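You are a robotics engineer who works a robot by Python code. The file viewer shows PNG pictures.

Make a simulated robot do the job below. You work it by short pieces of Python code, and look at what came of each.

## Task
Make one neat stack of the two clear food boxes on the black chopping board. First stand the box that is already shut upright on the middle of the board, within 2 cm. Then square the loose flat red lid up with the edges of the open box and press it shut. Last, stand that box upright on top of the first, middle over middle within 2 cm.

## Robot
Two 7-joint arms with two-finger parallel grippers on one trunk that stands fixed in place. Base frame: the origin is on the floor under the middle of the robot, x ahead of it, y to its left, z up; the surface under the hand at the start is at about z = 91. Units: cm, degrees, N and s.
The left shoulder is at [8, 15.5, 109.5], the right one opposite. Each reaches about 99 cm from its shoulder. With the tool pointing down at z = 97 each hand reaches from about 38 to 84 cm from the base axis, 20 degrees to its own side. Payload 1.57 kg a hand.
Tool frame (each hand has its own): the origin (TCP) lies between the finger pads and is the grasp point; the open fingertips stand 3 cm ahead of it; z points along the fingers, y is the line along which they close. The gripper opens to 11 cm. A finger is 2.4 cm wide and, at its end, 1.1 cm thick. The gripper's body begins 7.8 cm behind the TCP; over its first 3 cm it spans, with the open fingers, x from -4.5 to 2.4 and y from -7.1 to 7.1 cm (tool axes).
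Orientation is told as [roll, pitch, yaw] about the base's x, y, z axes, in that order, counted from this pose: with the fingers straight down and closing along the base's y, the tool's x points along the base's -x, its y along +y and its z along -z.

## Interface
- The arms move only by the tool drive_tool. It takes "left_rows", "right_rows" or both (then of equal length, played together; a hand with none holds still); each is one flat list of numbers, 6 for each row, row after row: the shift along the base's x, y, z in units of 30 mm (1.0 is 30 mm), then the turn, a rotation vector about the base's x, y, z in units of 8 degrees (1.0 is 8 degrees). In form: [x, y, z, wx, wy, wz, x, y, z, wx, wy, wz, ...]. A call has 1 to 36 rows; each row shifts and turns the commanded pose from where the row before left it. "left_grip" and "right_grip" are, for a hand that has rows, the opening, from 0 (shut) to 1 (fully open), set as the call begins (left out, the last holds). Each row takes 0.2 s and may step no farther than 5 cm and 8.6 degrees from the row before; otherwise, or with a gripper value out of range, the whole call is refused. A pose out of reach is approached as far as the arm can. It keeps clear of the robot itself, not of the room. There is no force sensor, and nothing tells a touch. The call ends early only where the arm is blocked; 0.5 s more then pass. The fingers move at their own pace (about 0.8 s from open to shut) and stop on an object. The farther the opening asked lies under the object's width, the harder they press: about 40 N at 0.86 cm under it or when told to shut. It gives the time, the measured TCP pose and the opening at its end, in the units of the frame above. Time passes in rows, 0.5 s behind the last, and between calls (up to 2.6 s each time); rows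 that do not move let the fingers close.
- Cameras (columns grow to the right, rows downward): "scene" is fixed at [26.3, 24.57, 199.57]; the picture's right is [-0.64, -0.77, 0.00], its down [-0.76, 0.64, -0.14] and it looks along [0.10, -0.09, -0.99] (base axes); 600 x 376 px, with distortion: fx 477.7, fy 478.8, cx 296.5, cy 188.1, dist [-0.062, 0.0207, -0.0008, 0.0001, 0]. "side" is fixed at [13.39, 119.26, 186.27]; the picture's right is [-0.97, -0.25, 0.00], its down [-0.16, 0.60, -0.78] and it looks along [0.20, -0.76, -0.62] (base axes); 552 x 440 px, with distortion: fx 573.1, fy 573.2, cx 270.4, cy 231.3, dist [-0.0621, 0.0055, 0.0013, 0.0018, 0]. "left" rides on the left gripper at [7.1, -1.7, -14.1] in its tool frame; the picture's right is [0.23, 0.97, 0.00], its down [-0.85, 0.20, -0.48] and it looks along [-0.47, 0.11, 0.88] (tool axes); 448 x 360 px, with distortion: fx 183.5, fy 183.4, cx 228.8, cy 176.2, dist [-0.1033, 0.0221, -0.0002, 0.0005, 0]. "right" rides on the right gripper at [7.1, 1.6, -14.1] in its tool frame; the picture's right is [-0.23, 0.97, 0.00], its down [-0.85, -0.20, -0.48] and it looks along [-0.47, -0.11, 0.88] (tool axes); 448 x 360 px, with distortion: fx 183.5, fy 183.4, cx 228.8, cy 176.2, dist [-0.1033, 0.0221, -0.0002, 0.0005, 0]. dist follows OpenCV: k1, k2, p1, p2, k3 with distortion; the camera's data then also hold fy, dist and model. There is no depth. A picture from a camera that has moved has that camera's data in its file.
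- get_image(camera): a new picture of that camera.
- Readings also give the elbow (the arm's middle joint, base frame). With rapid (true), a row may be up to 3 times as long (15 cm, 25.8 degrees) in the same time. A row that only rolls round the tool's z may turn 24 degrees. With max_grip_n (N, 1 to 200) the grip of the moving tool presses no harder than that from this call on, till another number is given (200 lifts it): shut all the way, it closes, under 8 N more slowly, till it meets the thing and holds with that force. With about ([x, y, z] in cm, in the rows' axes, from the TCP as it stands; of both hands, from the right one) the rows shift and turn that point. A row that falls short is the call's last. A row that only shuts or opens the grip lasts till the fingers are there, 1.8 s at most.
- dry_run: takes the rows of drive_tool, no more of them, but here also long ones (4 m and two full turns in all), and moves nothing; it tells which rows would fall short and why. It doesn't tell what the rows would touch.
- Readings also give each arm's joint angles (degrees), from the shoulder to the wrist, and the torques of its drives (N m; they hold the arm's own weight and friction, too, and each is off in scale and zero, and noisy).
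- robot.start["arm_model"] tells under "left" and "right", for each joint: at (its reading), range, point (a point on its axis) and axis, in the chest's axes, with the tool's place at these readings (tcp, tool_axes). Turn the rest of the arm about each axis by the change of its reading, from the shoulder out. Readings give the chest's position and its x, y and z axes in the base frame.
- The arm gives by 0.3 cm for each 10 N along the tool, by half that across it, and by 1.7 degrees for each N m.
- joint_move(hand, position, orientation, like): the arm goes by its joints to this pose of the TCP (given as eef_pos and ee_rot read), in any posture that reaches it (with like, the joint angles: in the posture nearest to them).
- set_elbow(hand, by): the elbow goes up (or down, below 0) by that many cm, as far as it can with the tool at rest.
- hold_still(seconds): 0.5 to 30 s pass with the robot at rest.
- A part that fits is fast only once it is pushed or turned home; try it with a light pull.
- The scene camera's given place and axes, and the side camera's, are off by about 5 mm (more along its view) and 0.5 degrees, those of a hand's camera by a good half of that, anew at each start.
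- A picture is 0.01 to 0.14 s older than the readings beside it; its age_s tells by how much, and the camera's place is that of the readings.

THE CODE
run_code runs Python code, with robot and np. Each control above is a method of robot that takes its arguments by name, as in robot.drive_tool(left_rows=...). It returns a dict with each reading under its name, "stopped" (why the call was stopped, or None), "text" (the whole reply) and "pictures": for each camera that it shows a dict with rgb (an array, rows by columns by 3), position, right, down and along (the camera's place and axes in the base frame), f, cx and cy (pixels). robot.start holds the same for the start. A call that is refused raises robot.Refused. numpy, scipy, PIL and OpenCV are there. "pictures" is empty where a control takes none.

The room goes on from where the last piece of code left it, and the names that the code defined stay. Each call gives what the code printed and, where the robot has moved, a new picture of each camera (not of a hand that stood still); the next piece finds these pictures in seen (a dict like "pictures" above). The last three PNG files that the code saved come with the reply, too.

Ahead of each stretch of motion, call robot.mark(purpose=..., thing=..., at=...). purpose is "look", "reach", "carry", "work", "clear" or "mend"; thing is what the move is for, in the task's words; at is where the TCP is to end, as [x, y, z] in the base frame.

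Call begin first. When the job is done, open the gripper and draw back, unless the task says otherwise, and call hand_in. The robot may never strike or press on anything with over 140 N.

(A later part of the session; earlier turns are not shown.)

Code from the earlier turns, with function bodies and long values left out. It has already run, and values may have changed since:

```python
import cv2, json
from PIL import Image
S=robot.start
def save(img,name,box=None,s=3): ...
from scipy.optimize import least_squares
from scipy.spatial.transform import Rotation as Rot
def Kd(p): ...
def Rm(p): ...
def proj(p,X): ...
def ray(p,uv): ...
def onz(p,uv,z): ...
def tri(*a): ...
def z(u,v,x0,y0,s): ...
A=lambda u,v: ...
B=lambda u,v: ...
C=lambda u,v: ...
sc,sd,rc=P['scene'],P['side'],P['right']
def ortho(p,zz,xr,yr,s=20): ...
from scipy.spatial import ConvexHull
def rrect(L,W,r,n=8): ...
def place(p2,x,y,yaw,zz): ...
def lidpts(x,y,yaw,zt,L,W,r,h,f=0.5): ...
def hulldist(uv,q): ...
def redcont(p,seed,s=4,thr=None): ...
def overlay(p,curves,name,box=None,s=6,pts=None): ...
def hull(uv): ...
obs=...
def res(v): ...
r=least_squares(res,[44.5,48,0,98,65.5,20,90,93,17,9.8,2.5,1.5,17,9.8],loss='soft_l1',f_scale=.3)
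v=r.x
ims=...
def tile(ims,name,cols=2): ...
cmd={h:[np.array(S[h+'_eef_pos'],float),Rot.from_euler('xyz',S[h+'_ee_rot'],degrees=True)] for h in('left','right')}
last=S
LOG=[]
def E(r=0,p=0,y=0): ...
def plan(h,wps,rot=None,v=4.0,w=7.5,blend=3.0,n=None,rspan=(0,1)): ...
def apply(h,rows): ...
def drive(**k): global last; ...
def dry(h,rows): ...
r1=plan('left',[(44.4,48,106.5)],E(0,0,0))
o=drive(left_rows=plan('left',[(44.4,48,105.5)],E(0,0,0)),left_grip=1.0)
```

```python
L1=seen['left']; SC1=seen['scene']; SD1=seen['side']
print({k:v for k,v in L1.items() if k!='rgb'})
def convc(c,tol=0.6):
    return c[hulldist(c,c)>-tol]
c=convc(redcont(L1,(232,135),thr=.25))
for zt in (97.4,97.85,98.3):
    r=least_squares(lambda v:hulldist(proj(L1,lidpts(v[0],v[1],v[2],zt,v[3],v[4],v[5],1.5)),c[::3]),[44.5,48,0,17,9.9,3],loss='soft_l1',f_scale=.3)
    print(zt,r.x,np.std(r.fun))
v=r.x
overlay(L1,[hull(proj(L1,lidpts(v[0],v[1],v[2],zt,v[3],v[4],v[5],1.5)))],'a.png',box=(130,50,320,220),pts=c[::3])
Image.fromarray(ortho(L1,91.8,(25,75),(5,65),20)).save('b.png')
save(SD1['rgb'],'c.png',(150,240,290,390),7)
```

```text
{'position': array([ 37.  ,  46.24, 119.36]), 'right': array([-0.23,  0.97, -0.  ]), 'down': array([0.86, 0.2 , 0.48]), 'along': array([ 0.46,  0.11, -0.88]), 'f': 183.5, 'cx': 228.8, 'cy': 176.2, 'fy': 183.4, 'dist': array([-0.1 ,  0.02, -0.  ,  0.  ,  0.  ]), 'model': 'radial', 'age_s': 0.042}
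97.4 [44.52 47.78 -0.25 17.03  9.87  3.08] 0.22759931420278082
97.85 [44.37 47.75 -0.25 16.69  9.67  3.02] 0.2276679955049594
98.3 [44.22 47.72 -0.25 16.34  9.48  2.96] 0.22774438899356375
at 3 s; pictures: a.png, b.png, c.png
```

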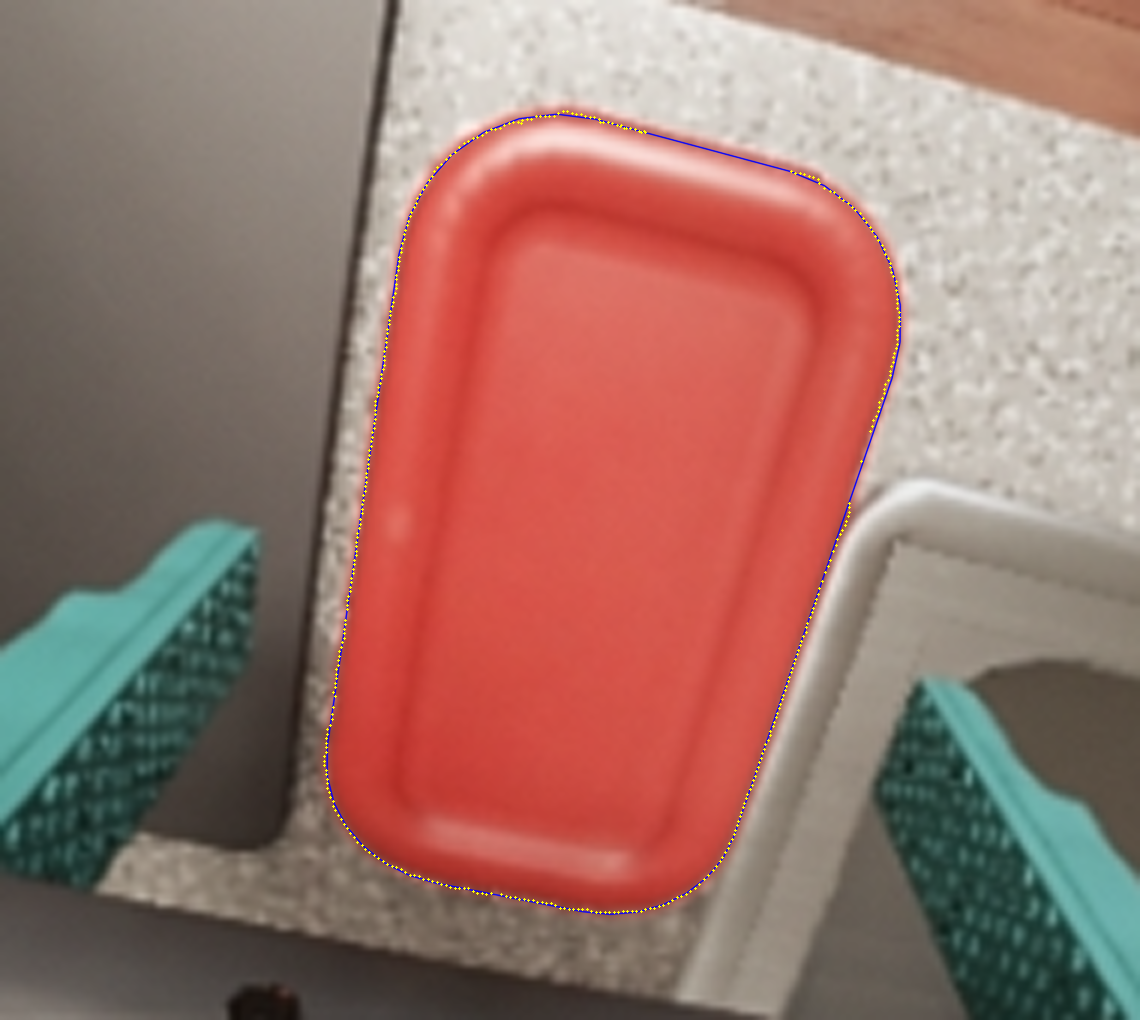

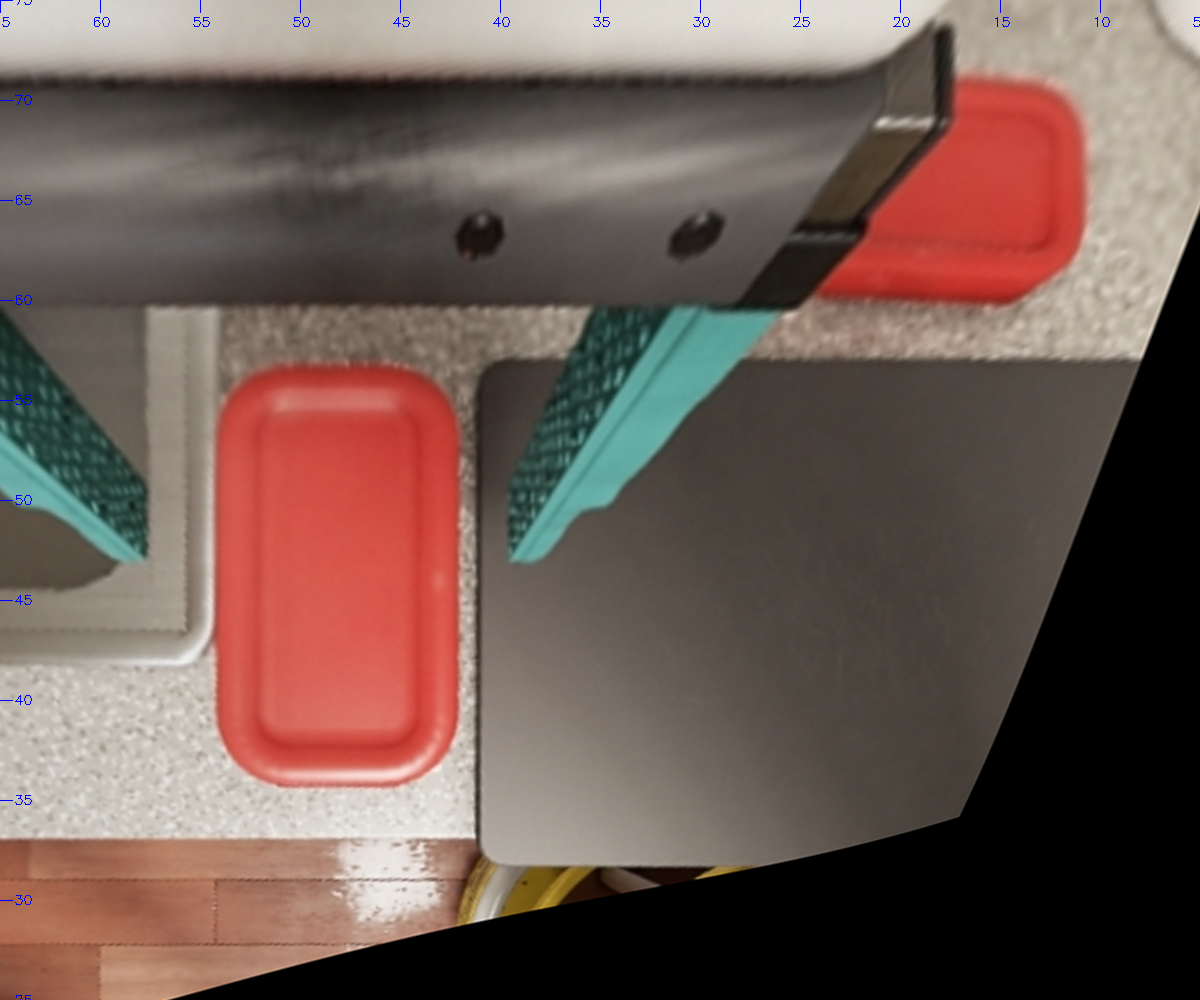

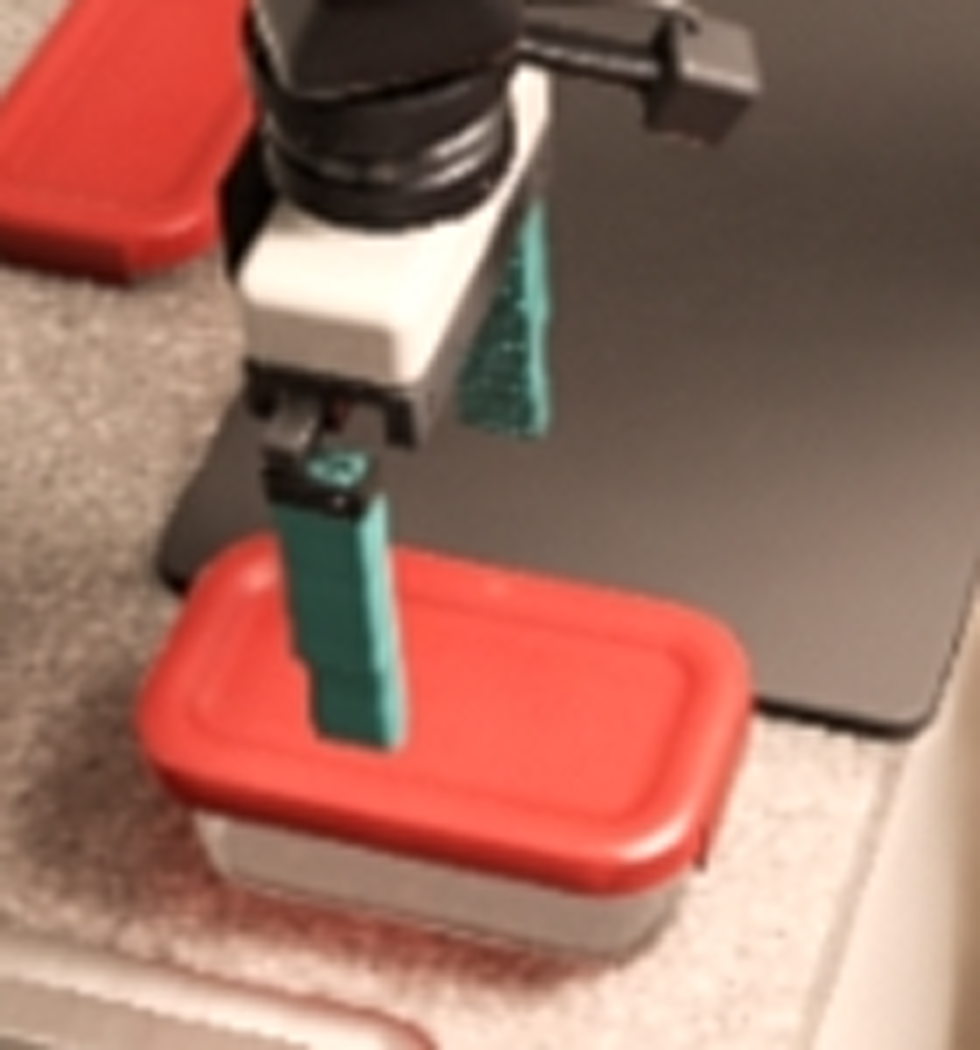

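```python
o=drive(left_rows=plan('left',[(44.5,48.02,97.0)],v=2.8))
L2=robot.get_image(camera='left')['pictures']['left']
o=drive(left_rows=np.zeros((1,6)),left_grip=0.0,max_grip_n=22)
```

```text
left cmd [44.5  48.02 97.  ] [0. 0. 0.] meas [44.4, 47.97, 97.04] [0.0, 0.1, 0.0] w 11.02
   q [46.5, 20.4, 8.3, 107.9, -13.7, 47.0, -29.9] tq [-2.8, -17.98, 2.24, -6.61, -0.09, -0.05, -0.04]
left cmd [44.5  48.02 97.  ] [0. 0. 0.] meas [44.35, 47.9, 97.17] [0.2, 0.1, 0.0] w 9.74
   q [46.3, 20.1, 8.2, 108.1, -13.9, 46.7, -29.7] tq [-2.95, -18.42, 2.31, -5.89, -0.03, 0.06, -0.01]
at 6 s; pictures: scene, left, side
```

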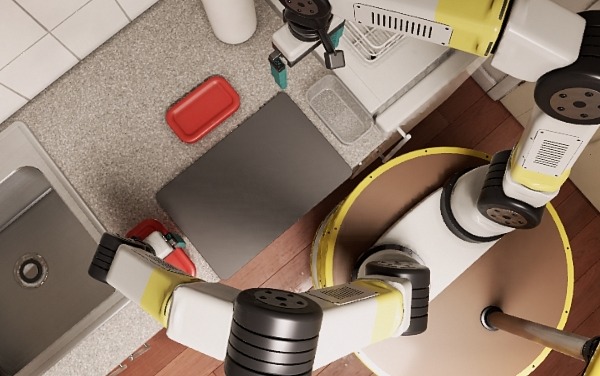

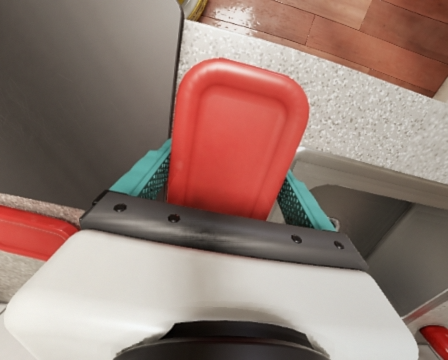

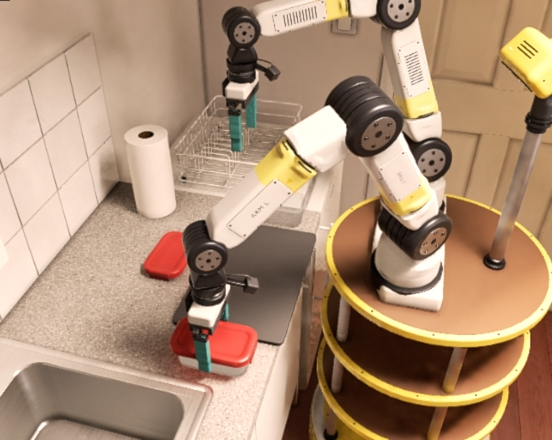

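```python
L3=seen['left']
def planez(pa,pb,xr,yr,zs):
    out=[]
    for zz in zs:
        s=10
        xs=np.arange(xr[0],xr[1],1/s); ys=np.arange(yr[0],yr[1],1/s); Y,X=np.meshgrid(ys,xs)
        g=[]
        for p in(pa,pb):
            uv=proj(p,np.c_[X.ravel(),Y.ravel(),np.full(X.size,zz)]).astype(np.float32).reshape(*X.shape,2)
            a=cv2.remap(p['rgb'].astype(np.float32).mean(2),uv[...,0],uv[...,1],cv2.INTER_CUBIC)
            a=cv2.GaussianBlur(a,(0,0),1)-cv2.GaussianBlur(a,(0,0),6); g.append((a-a.mean())/a.std())
        out.append((g[0]*g[1]).mean())
    out=np.array(out); return zs[out.argmax()].round(2),out.max().round(2)
print('counter',planez(L1,L2,(34,40),(55,66),np.arange(89.5,92.5,.05)))
tile([ortho(p,91.7,(28,62),(25,58),20) for p in (L1,L2)],'a.png')
save(L2['rgb'],'b.png',(120,0,340,220),5)
c1=convc(redcont(L1,(232,135),thr=.22)); c2=convc(redcont(L2,(240,135),thr=.22)); c2=c2[c2[:,1]<165]
r=least_squares(lambda v:np.r_[hulldist(proj(L1,lidpts(*v,1.5)),c1[::3]),hulldist(proj(L2,lidpts(*v,1.5)),c2[::3])],[44.5,48,0,97.8,17,9.9,3],loss='soft_l1',f_scale=.3)
print(r.x,r.fun.std())
```

```text
counter (np.float64(91.8), np.float32(0.79))
[44.22 47.73 -0.36 98.31 16.4   9.51  2.97] 0.3030256347031056
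at 6 s; pictures: a.png, b.png
```

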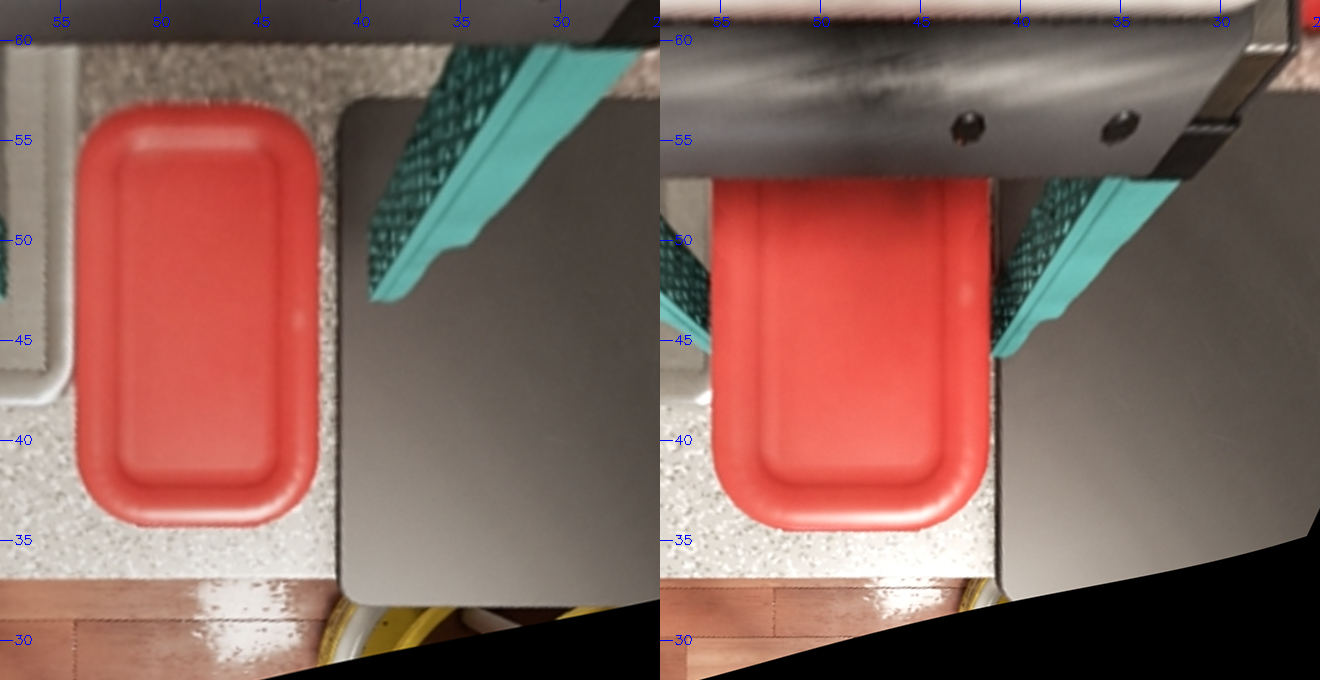

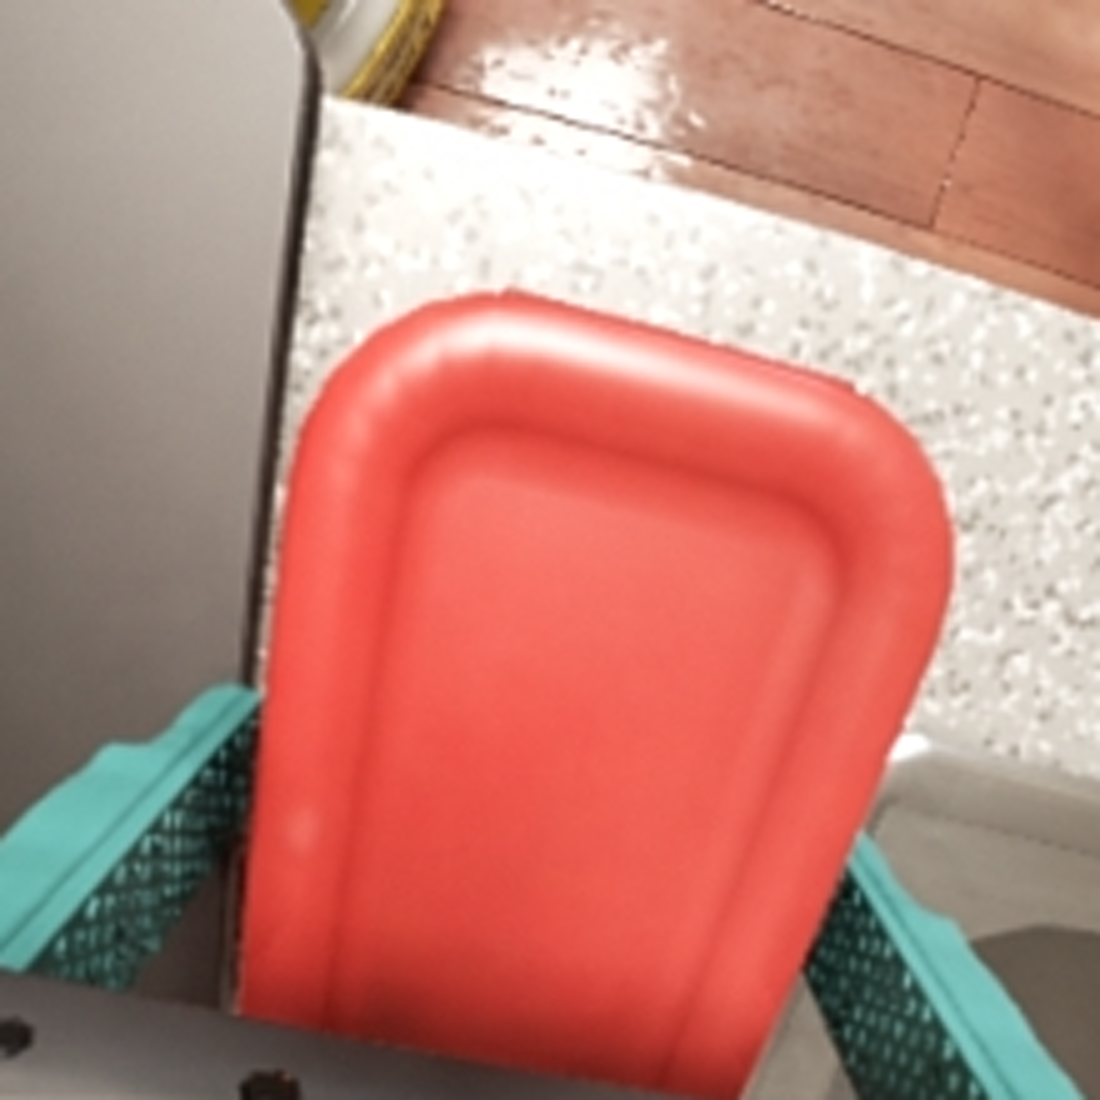

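```python
for p in (L1,L2):
    ys=np.arange(40,42.2,.05); prof=[]
    for y in ys:
        uv=proj(p,np.c_[np.arange(33.5,39,.1),np.full(55,y),np.full(55,91.4)]).astype(np.float32)
        prof.append(cv2.remap(p['rgb'].astype(np.float32).mean(2),uv[None,:,0],uv[None,:,1],cv2.INTER_LINEAR).mean())
    print(p['position']); print([(round(float(a),2),int(b)) for a,b in zip(ys,prof)])
tile([ortho(p,92.2,(28,62),(-2,45),14) for p in (sc,sd,rc,L1)],'a.png')
```

```text
[ 37.    46.24 119.36]
[(40.0, 150), (40.05, 150), (40.1, 150), (40.15, 150), (40.2, 150), (40.25, 150), (40.3, 150), (40.35, 150), (40.4, 150), (40.45, 150), (40.5, 151), (40.55, 151), (40.6, 151), (40.65, 152), (40.7, 153), (40.75, 152), (40.8, 147), (40.85, 134), (40.9, 114), (40.95, 91), (41.0, 72), (41.05, 63), (41.1, 70), (41.15, 90), (41.2, 118), (41.25, 148), (41.3, 171), (41.35, 183), (41.4, 187), (41.45, 189), (41.5, 191), (41.55, 192), (41.6, 195), (41.65, 197), (41.7, 198), (41.75, 199), (41.8, 200), (41.85, 202), (41.9, 202), (41.95, 202), (42.0, 203), (42.05, 203), (42.1, 202), (42.15, 199), (42.2, 197)]
[ 37.19  46.25 111.09]
[(40.0, 166), (40.05, 167), (40.1, 167), (40.15, 167), (40.2, 167), (40.25, 167), (40.3, 167), (40.35, 167), (40.4, 167), (40.45, 168), (40.5, 168), (40.55, 168), (40.6, 169), (40.65, 170), (40.7, 171), (40.75, 168), (40.8, 153), (40.85, 126), (40.9, 98), (40.95, 75), (41.0, 56), (41.05, 45), (41.1, 47), (41.15, 69), (41.2, 108), (41.25, 153), (41.3, 185), (41.35, 199), (41.4, 203), (41.45, 205), (41.5, 207), (41.55, 210), (41.6, 212), (41.65, 213), (41.7, 214), (41.75, 213), (41.8, 212), (41.85, 211), (41.9, 210), (41.95, 210), (42.0, 210), (42.05, 210), (42.1, 210), (42.15, 210), (42.2, 209)]
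at 6 s; pictures: a.png
```

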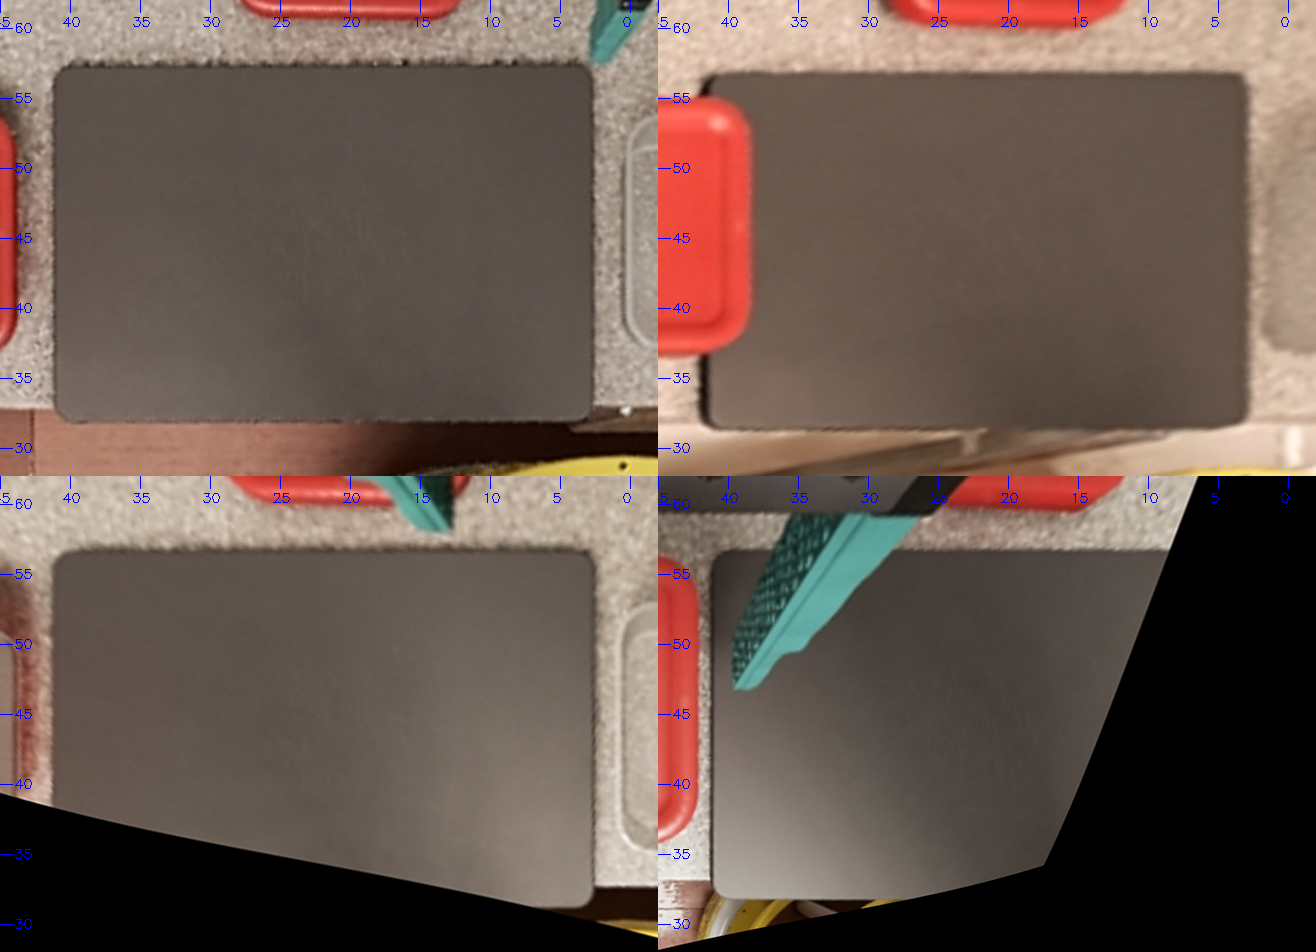

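```python
robot.mark(purpose="carry",thing="the shut box onto the middle of the black chopping board",at=[44.4,21.9,97.7])
r=plan('left',[(44.5,48.0,102.0),(44.4,21.9,102.0),(44.4,21.9,98.6)],v=3.6,blend=3)
r=np.vstack([r,[[0,0,-.45/3,0,0,0]]*2])
o=drive(left_rows=r)
```

```text
left cmd [44.4 21.9 97.7] [0. 0. 0.] meas [44.28, 21.79, 98.38] [0.2, 0.1, 0.1] w 9.73
   q [21.9, 10.6, 17.2, 129.2, -19.1, 41.3, 9.5] tq [-2.62, -7.11, 2.11, -3.72, 0.04, -0.87, -0.03]
at 9 s; pictures: scene, left, side
```

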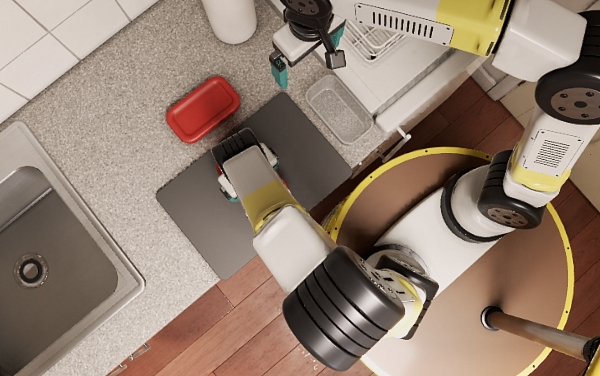

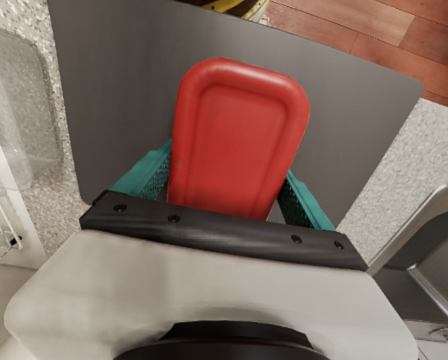

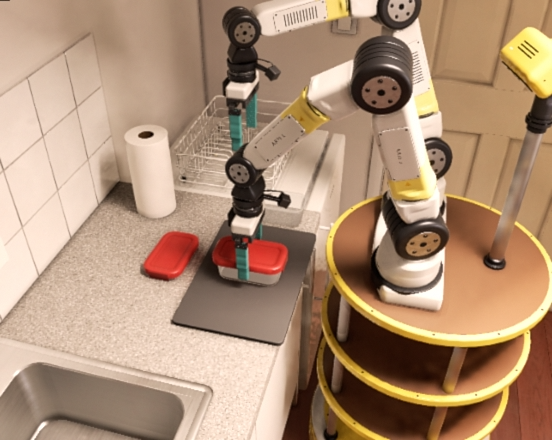

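```python
L4=seen['left']
robot.mark(purpose="clear",thing="the shut box on the board",at=[24,54,115])
o=drive(left_rows=np.array([[0,0,.3/3,0,0,0]]*2+[[0]*6]*1),left_grip=1.0)
o=drive(left_rows=plan('left',[(44.4,21.9,110),(24,54,115)],v=4.3,blend=5))
```

```text
left cmd [44.4 21.9 98.3] [0. 0. 0.] meas [44.26, 21.83, 98.39] [0.2, 0.2, 0.1] w 11.01
   q [21.9, 10.4, 17.1, 129.3, -18.9, 41.4, 9.3] tq [-2.09, -12.97, 2.66, -5.65, 0.06, 0.08, -0.1]
left cmd [ 24.  54. 115.] [0. 0. 0.] meas [24.0, 53.91, 115.02] [0.0, -0.1, 0.0] w 11.01
   q [47.3, -3.3, -16.5, 105.4, -5.1, 69.5, -62.4] tq [-1.45, -11.33, 1.68, -7.64, -0.11, -0.04, -0.02]
at 14 s; pictures: scene, left, side
```

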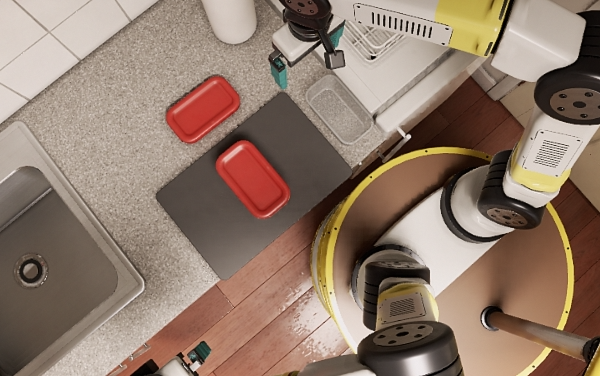

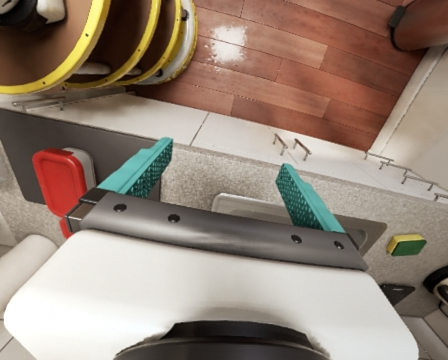

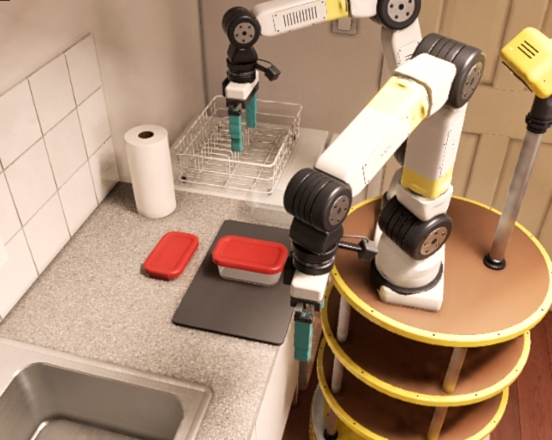

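```python
SC2,SD2,L5=seen['scene'],seen['side'],seen['left']
R0s=[robot.get_image(camera='right')['pictures']['right'] for _ in range(4)]
R0=dict(R0s[0]); R0['rgb']=np.mean([r['rgb'] for r in R0s],0).astype(np.uint8)
print(R0['position'],rc['position'])
for p,seed in((SC2,(253,178)),(SD2,(250,252)),(R0,None)):
    if seed is None: seed=proj(p,[44.3,21.9,99])[0]
    c=convc(redcont(p,seed,thr=.25))
    r=least_squares(lambda v:hulldist(proj(p,lidpts(v[0],v[1],v[2],99.0,v[3],v[4],3,1.5)),c[::3]),[44.3,21.9,0,17,9.9],loss='soft_l1',f_scale=.3)
    print(r.x,r.fun.std())
save(R0['rgb'],'a.png',(140,0,448,200),4)
```

```text
[ 44.28   3.   134.07] [ 44.24   2.99 134.01]
[44.75 21.6   0.07 17.41 10.04] 0.23885077252445772
[44.06 21.61  1.13 17.79 10.43] 0.52241614802835
[44.47 21.74 -0.26 16.54 10.28] 1.626881900589096
at 14 s; pictures: a.png
```

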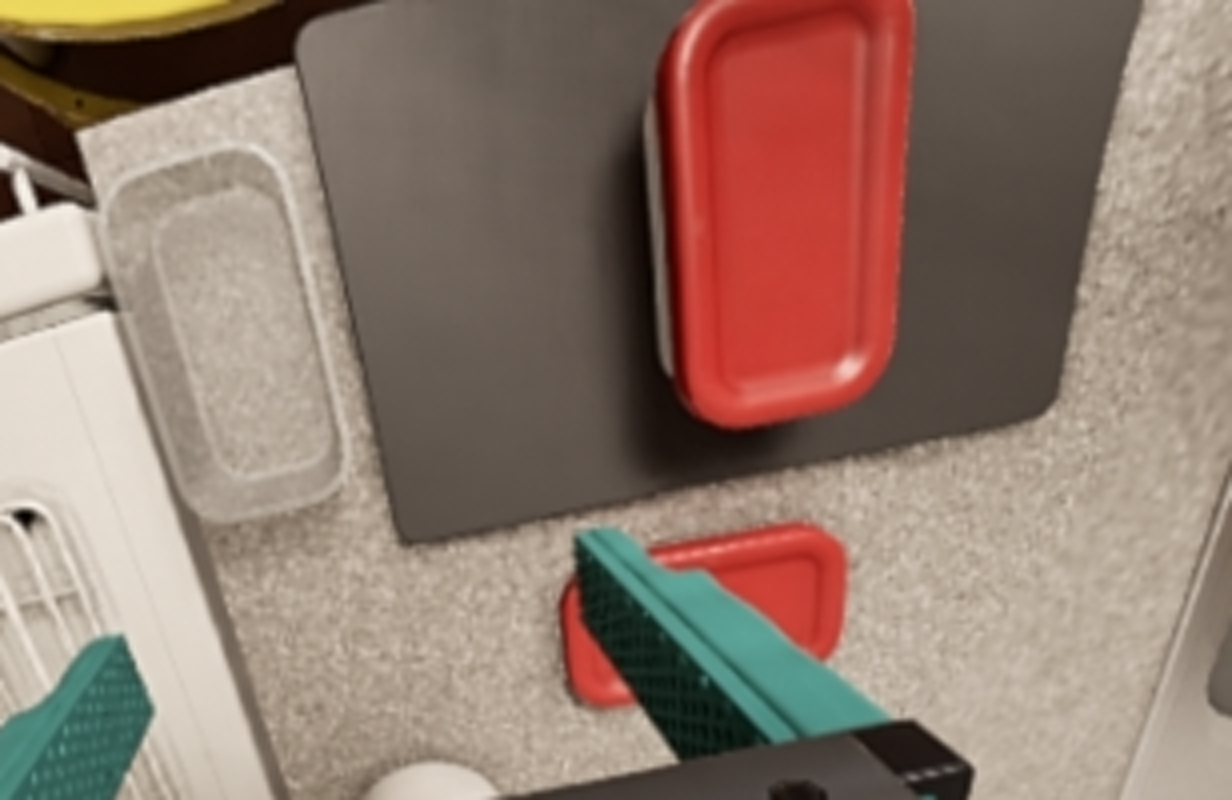

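```python
robot.mark(purpose="reach",thing="the loose flat red lid",at=[65.6,20.0,94.4])
o=drive(right_rows=plan('right',[(65.6,20.0,101.5)],E(0,0,89),w=8.2),right_grip=1.0)
```

```text
right cmd [ 65.6  20.  101.5] [ 0.  0. 89.] meas [65.54, 19.9, 101.54] [0.0, -0.1, 88.7] w 11.02
   q [-25.1, 56.1, 18.3, 55.4, -23.1, 76.5, -45.7] tq [-5.59, -25.46, 5.58, -8.32, 0.0, 0.2, -0.11]
at 18 s; pictures: scene, right, side
```

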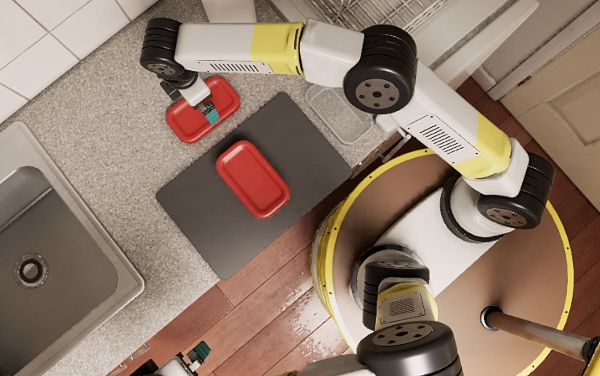

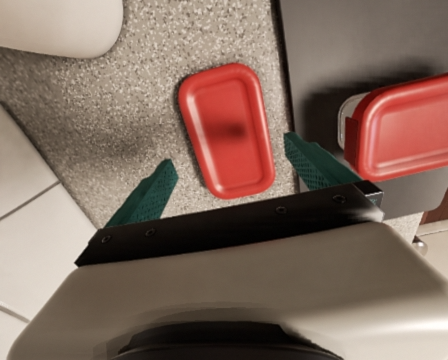

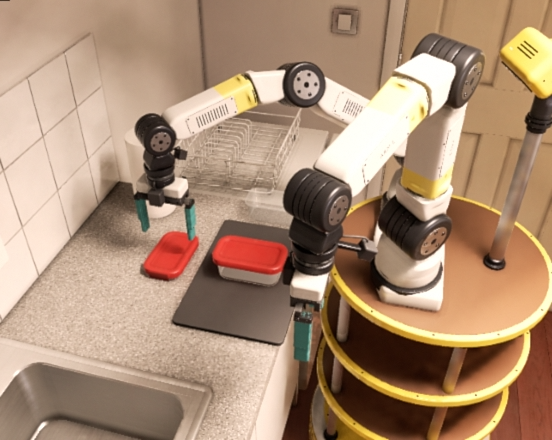

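```python
def avgpic(cam,n=4):
    os_=[robot.get_image(camera=cam) for _ in range(n)]
    ps=[o['pictures'][cam] for o in os_]
    p=dict(ps[-1]); p['rgb']=np.mean([q['rgb'] for q in ps],0).round().astype(np.uint8)
    for k in('left_eef_pos','left_ee_rot','right_eef_pos','right_ee_rot','right_width'):
        if k in os_[-1]: p[k]=os_[-1][k]
    return p
R1=avgpic('right'); print({k:v for k,v in R1.items() if k!='rgb'}); print(seen['right']['position'])
SC3,SD3=seen['scene'],seen['side']
c=convc(redcont(R1,(225,110),thr=.25))
for zt in(92.6,93,93.4):
    r=least_squares(lambda v:hulldist(proj(R1,lidpts(v[0],v[1],v[2],zt,v[3],v[4],v[5],1.5)),c[::3]),[65.6,20,89,17,9.9,3],loss='soft_l1',f_scale=.3)
    print(zt,r.x,r.fun.std())
v=r.x
overlay(R1,[hull(proj(R1,lidpts(v[0],v[1],v[2],zt,v[3],v[4],v[5],1.5)))],'a.png',box=(140,45,320,220),pts=c[::3])
save(R1['rgb'],'b.png',(310,50,448,200),7)
tile([cv2.resize(R0['rgb'][y:y+50,x:x+50],None,fx=12,fy=12,interpolation=cv2.INTER_CUBIC) for x,y in((145,145),(270,120))],'c.png')
```

```text
{'position': array([ 63.79,  12.65, 115.67]), 'right': array([-0.97,  0.25, -0.  ]), 'down': array([0.22, 0.85, 0.48]), 'along': array([ 0.12,  0.46, -0.88]), 'f': 183.5, 'cx': 228.8, 'cy': 176.2, 'fy': 183.4, 'dist': array([-0.1 ,  0.02, -0.  ,  0.  ,  0.  ]), 'model': 'radial', 'age_s': 0.037}
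[ 63.79  12.65 115.67]
92.6 [65.58 19.99 89.69 18.   10.34  3.22] 0.30245776967170135
93 [65.55 19.87 89.69 17.69 10.17  3.17] 0.3025613859988374
93.4 [65.52 19.74 89.69 17.38  9.99  3.11] 0.3026692670811987
at 18 s; pictures: a.png, b.png, c.png
```

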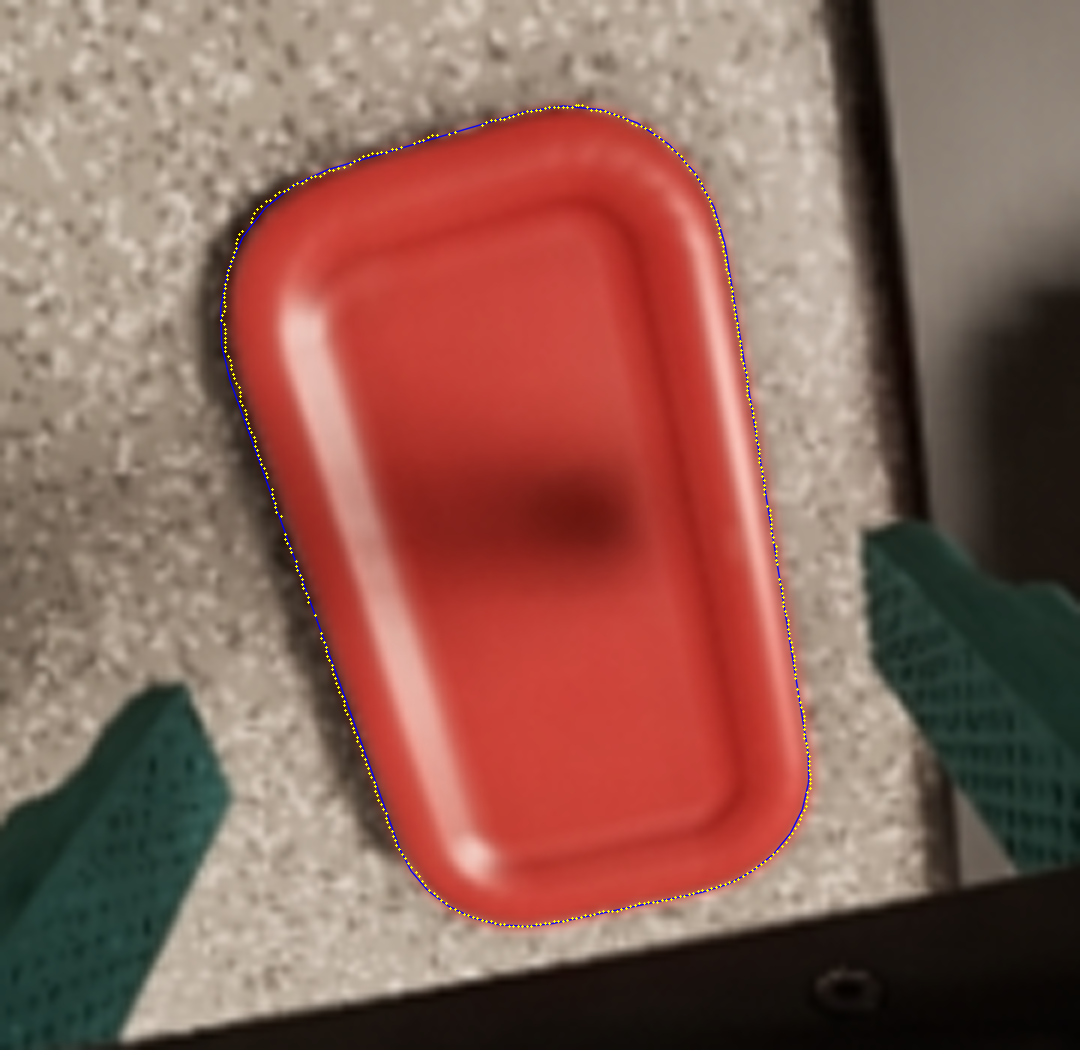

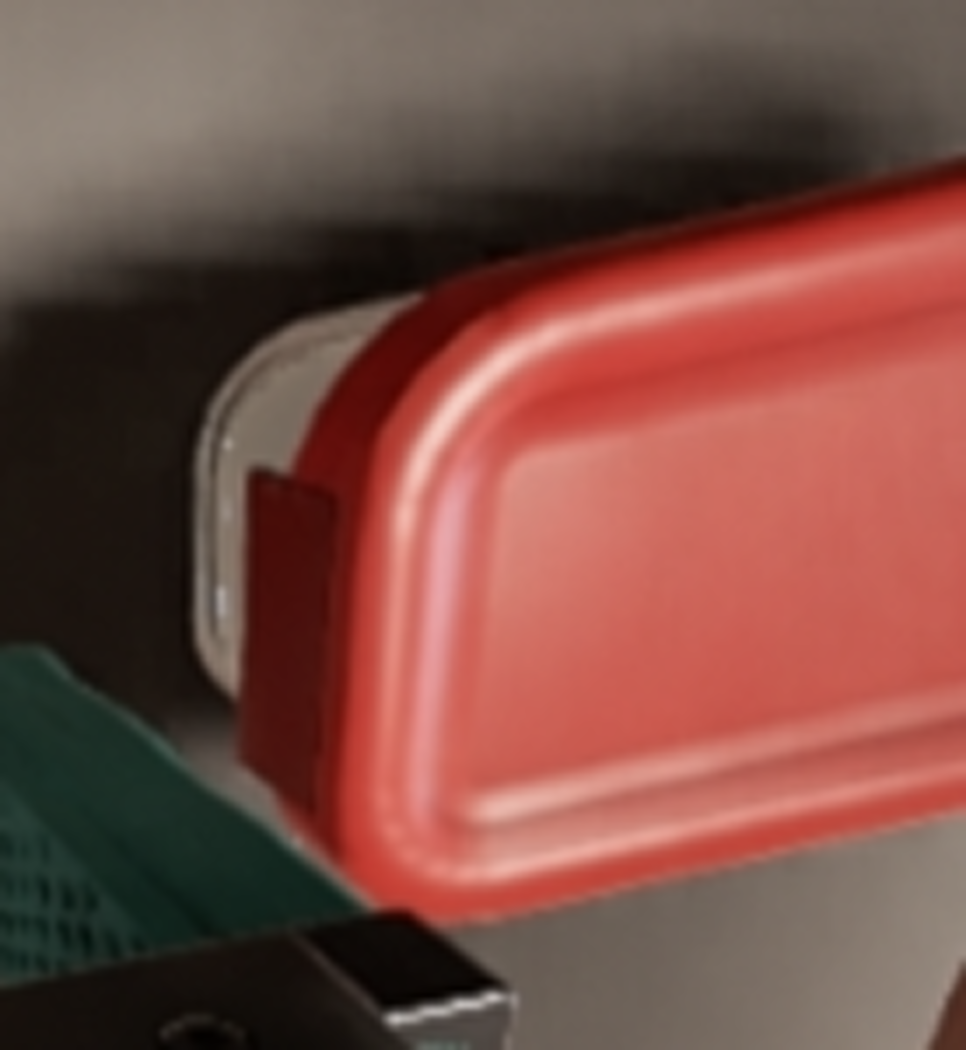

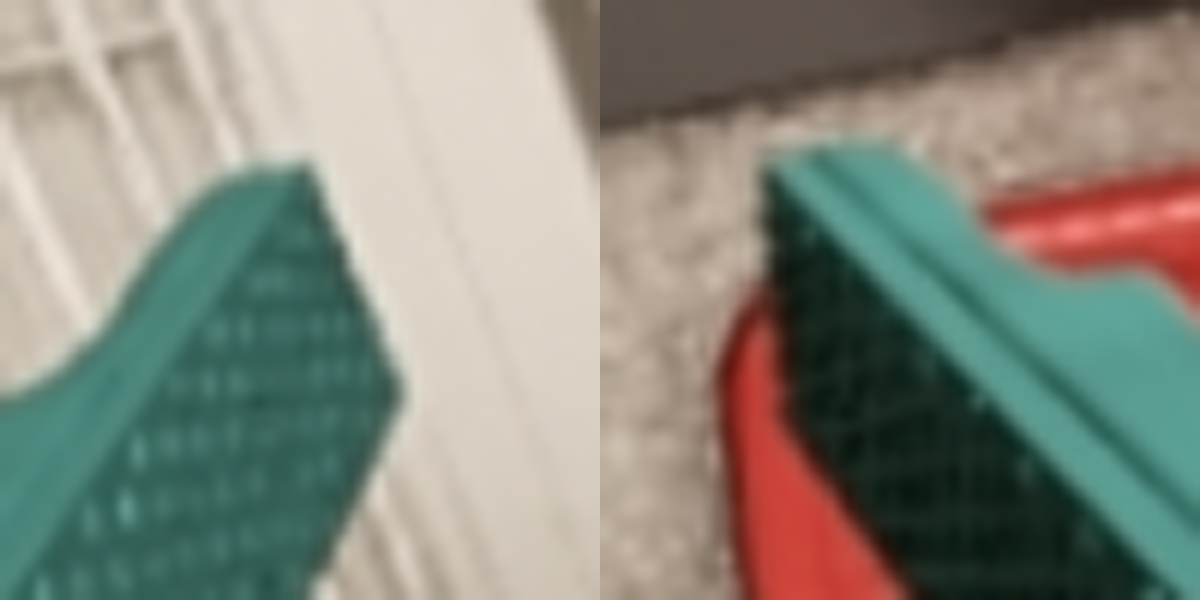

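```python
D0=np.diag([-1.,1,-1])
def toolR(e): return E(*e).as_matrix()@D0
tp=np.array(S['right_eef_pos']);tR=toolR(S['right_ee_rot'])
cam_t=tR.T@(rc['position']-tp); cam_R=Rm(rc)@tR
print(cam_t,cam_R)
camT=dict(rc); camT['position']=cam_t; camT['right'],camT['down'],camT['along']=cam_R
fuv=np.array([z(310,160,145,145,12),z(405,392,145,145,12),z(160,152,270,120,12),z(180,422,270,120,12)])
fX=np.array([[1.2,-5.51,3],[-1.2,-5.51,3],[1.2,5.51,3],[-1.2,5.51,3]])
print(fuv,proj(camT,fX))
print(onz(camT,fuv,3.0))
print('counter',planez(R0,R1,(58.5,60),(4,12),np.arange(89.5,92.5,.05)),planez(R0,R1,(58.5,68),(3,9),np.arange(89.5,92.5,.05)))
tile([ortho(p,91,(52,78),(0,32),20) for p in (R0,R1,sc,L1)],'a.png')
```

```text
[  7.     1.58 -14.1 ] [[-0.22  0.97 -0.  ]
 [-0.85 -0.2  -0.48]
 [-0.47 -0.11  0.88]]
[[170.38 157.88]
 [178.29 177.21]
 [282.88 132.21]
 [284.54 154.71]] [[173.52 157.86]
 [181.51 177.91]
 [282.34 133.94]
 [284.55 156.59]]
[[ 1.27 -5.83  3.  ]
 [-1.04 -5.82  3.  ]
 [ 1.36  5.58  3.  ]
 [-0.99  5.53  3.  ]]
counter (np.float64(92.45), np.float32(0.16)) (np.float64(91.7), np.float32(0.11))
at 18 s; pictures: a.png
```

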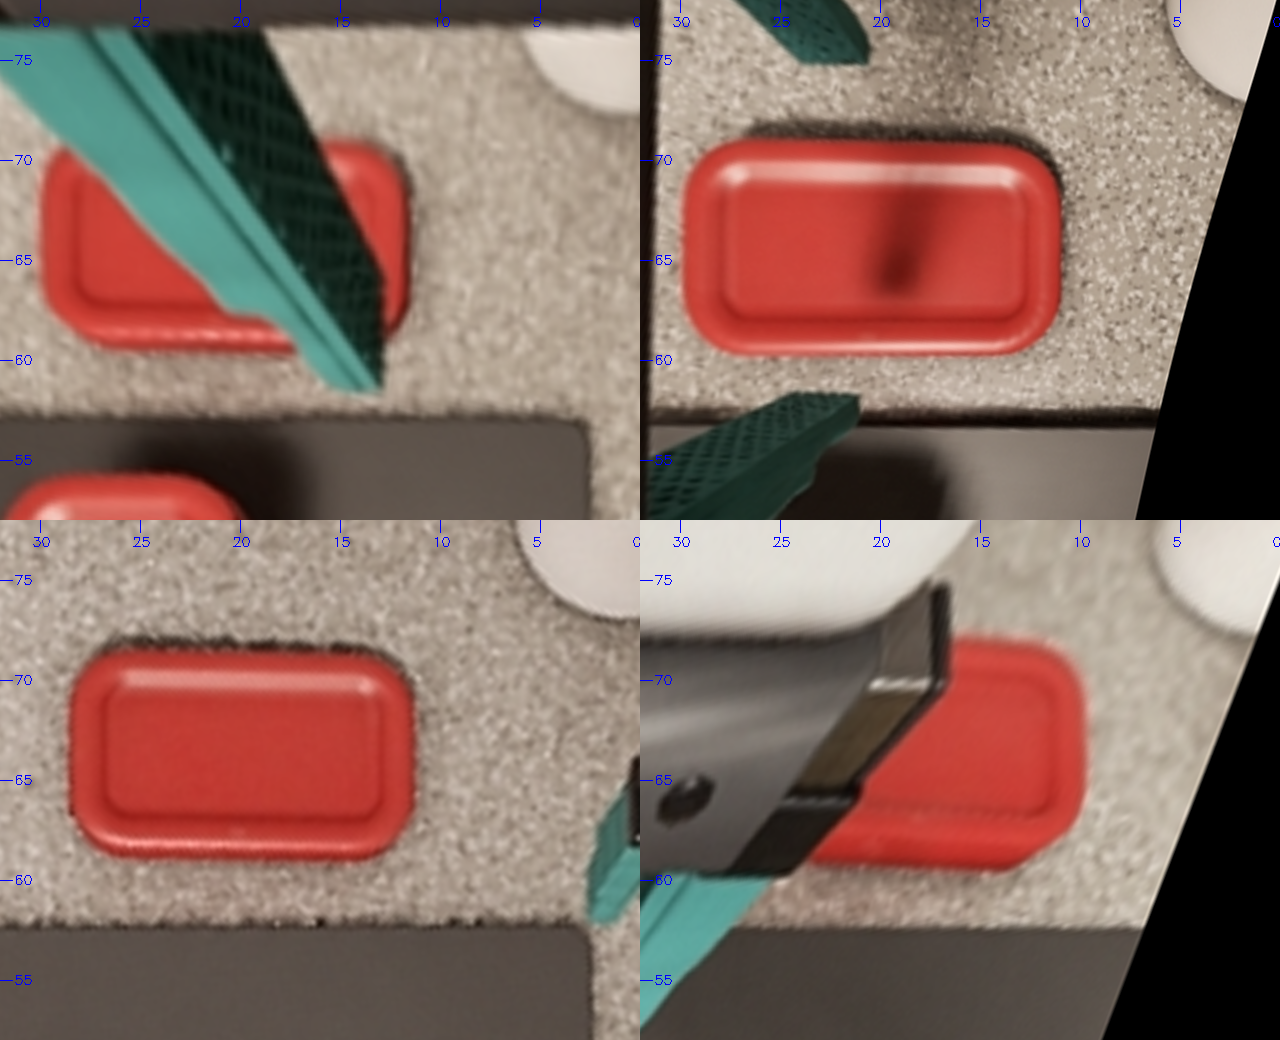

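```python
o=drive(right_rows=plan('right',[(65.48,20.05,94.4)],E(0,0,89.4),v=2.4))
R2=avgpic('right',2)
o=drive(right_rows=np.zeros((1,6)),right_grip=0.0,max_grip_n=35)
```

```text
right cmd [65.48 20.05 94.4 ] [ 0.   0.  89.4] meas [65.58, 19.86, 94.41] [0.1, 0.0, 89.2] w 11.02
   q [-24.2, 59.5, 17.2, 60.7, -24.2, 68.2, -44.8] tq [-5.01, -27.52, 5.53, -7.59, -0.07, 0.01, 0.09]
right cmd [65.48 20.05 94.4 ] [ 0.   0.  89.4] meas [65.43, 19.76, 94.49] [0.0, -0.1, 89.3] w 9.72
   q [-24.1, 59.3, 17.3, 61.0, -24.2, 68.0, -44.9] tq [-5.75, -27.29, 5.68, -8.64, 0.11, 0.11, -0.07]
at 20 s; pictures: scene, right, side
```

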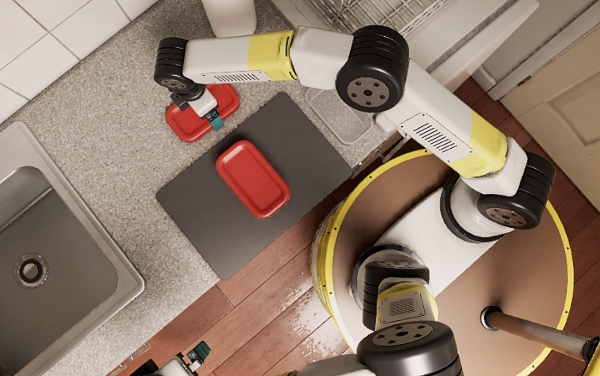

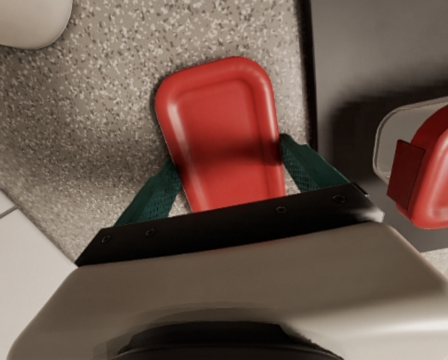

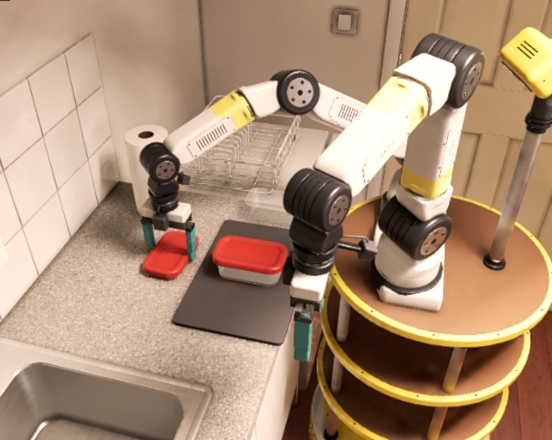

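```python
R3=avgpic('right',2); SD4=seen['side']
robot.mark(purpose="carry",thing="the red lid onto the open box",at=[44.3,-3.2,99.5])
r=plan('right',[(65.48,20.05,105),(49.0,2.2,104.5)],E(0,0,0),v=3.5,w=8.0,blend=4.5,rspan=(.12,1))
print(len(r))
o=drive(right_rows=r)
```

```text
15
right cmd [ 49.    2.2 104.5] [ 0.  0. -0.] meas [49.03, 1.94, 104.54] [0.2, -0.2, 0.1] w 9.71
   q [-27.1, 18.6, -0.9, 111.3, -9.8, 54.1, 32.1] tq [-2.79, -12.82, 3.71, -7.85, 0.05, 0.21, -0.11]
at 24 s; pictures: scene, right, side
```

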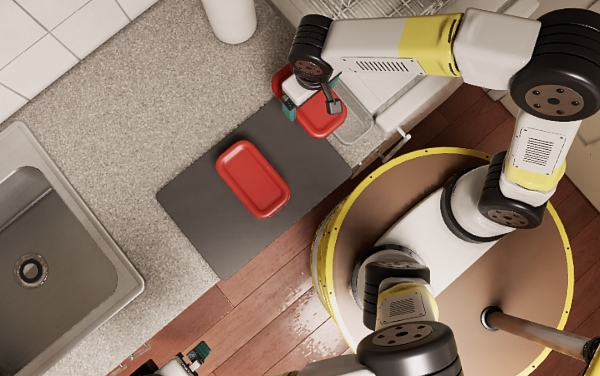

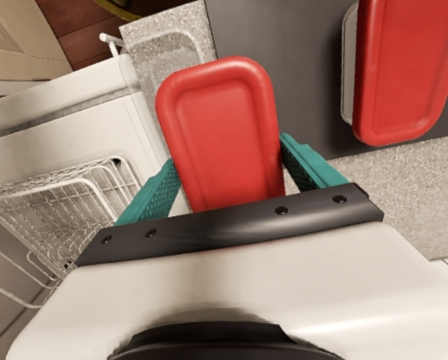

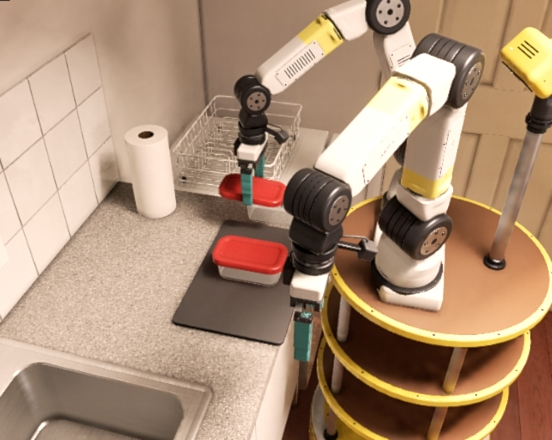

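```python
R4=avgpic('right',6); SC5=avgpic('scene',4); SD5=avgpic('side',4)
print(R4['position'],seen['right']['position'],R4['right'],R4['down'],R4['along'])
o=robot.get_image(camera='right'); print(o.keys(), o['text'])
save(R4['rgb'],'a.png',(110,10,300,190),6)
def stretch(im,lo,hi): return np.clip((im.astype(float)-lo)/(hi-lo)*255,0,255).astype(np.uint8)
tile([stretch(ortho(p,97,(32,56),(-10,4),36),90,240) for p in (R0,R4)],'b.png')
save(SD5['rgb'],'c.png',(205,160,305,240),10)
```

```text
[ 41.78   3.49 118.75] [ 41.78   3.49 118.75] [0.22 0.97 0.  ] [ 0.85 -0.2   0.48] [ 0.47 -0.1  -0.88]
dict_keys(['stopped', 'text', 'taken', 'pictures']) taken
at 24 s; pictures: a.png, b.png, c.png
```

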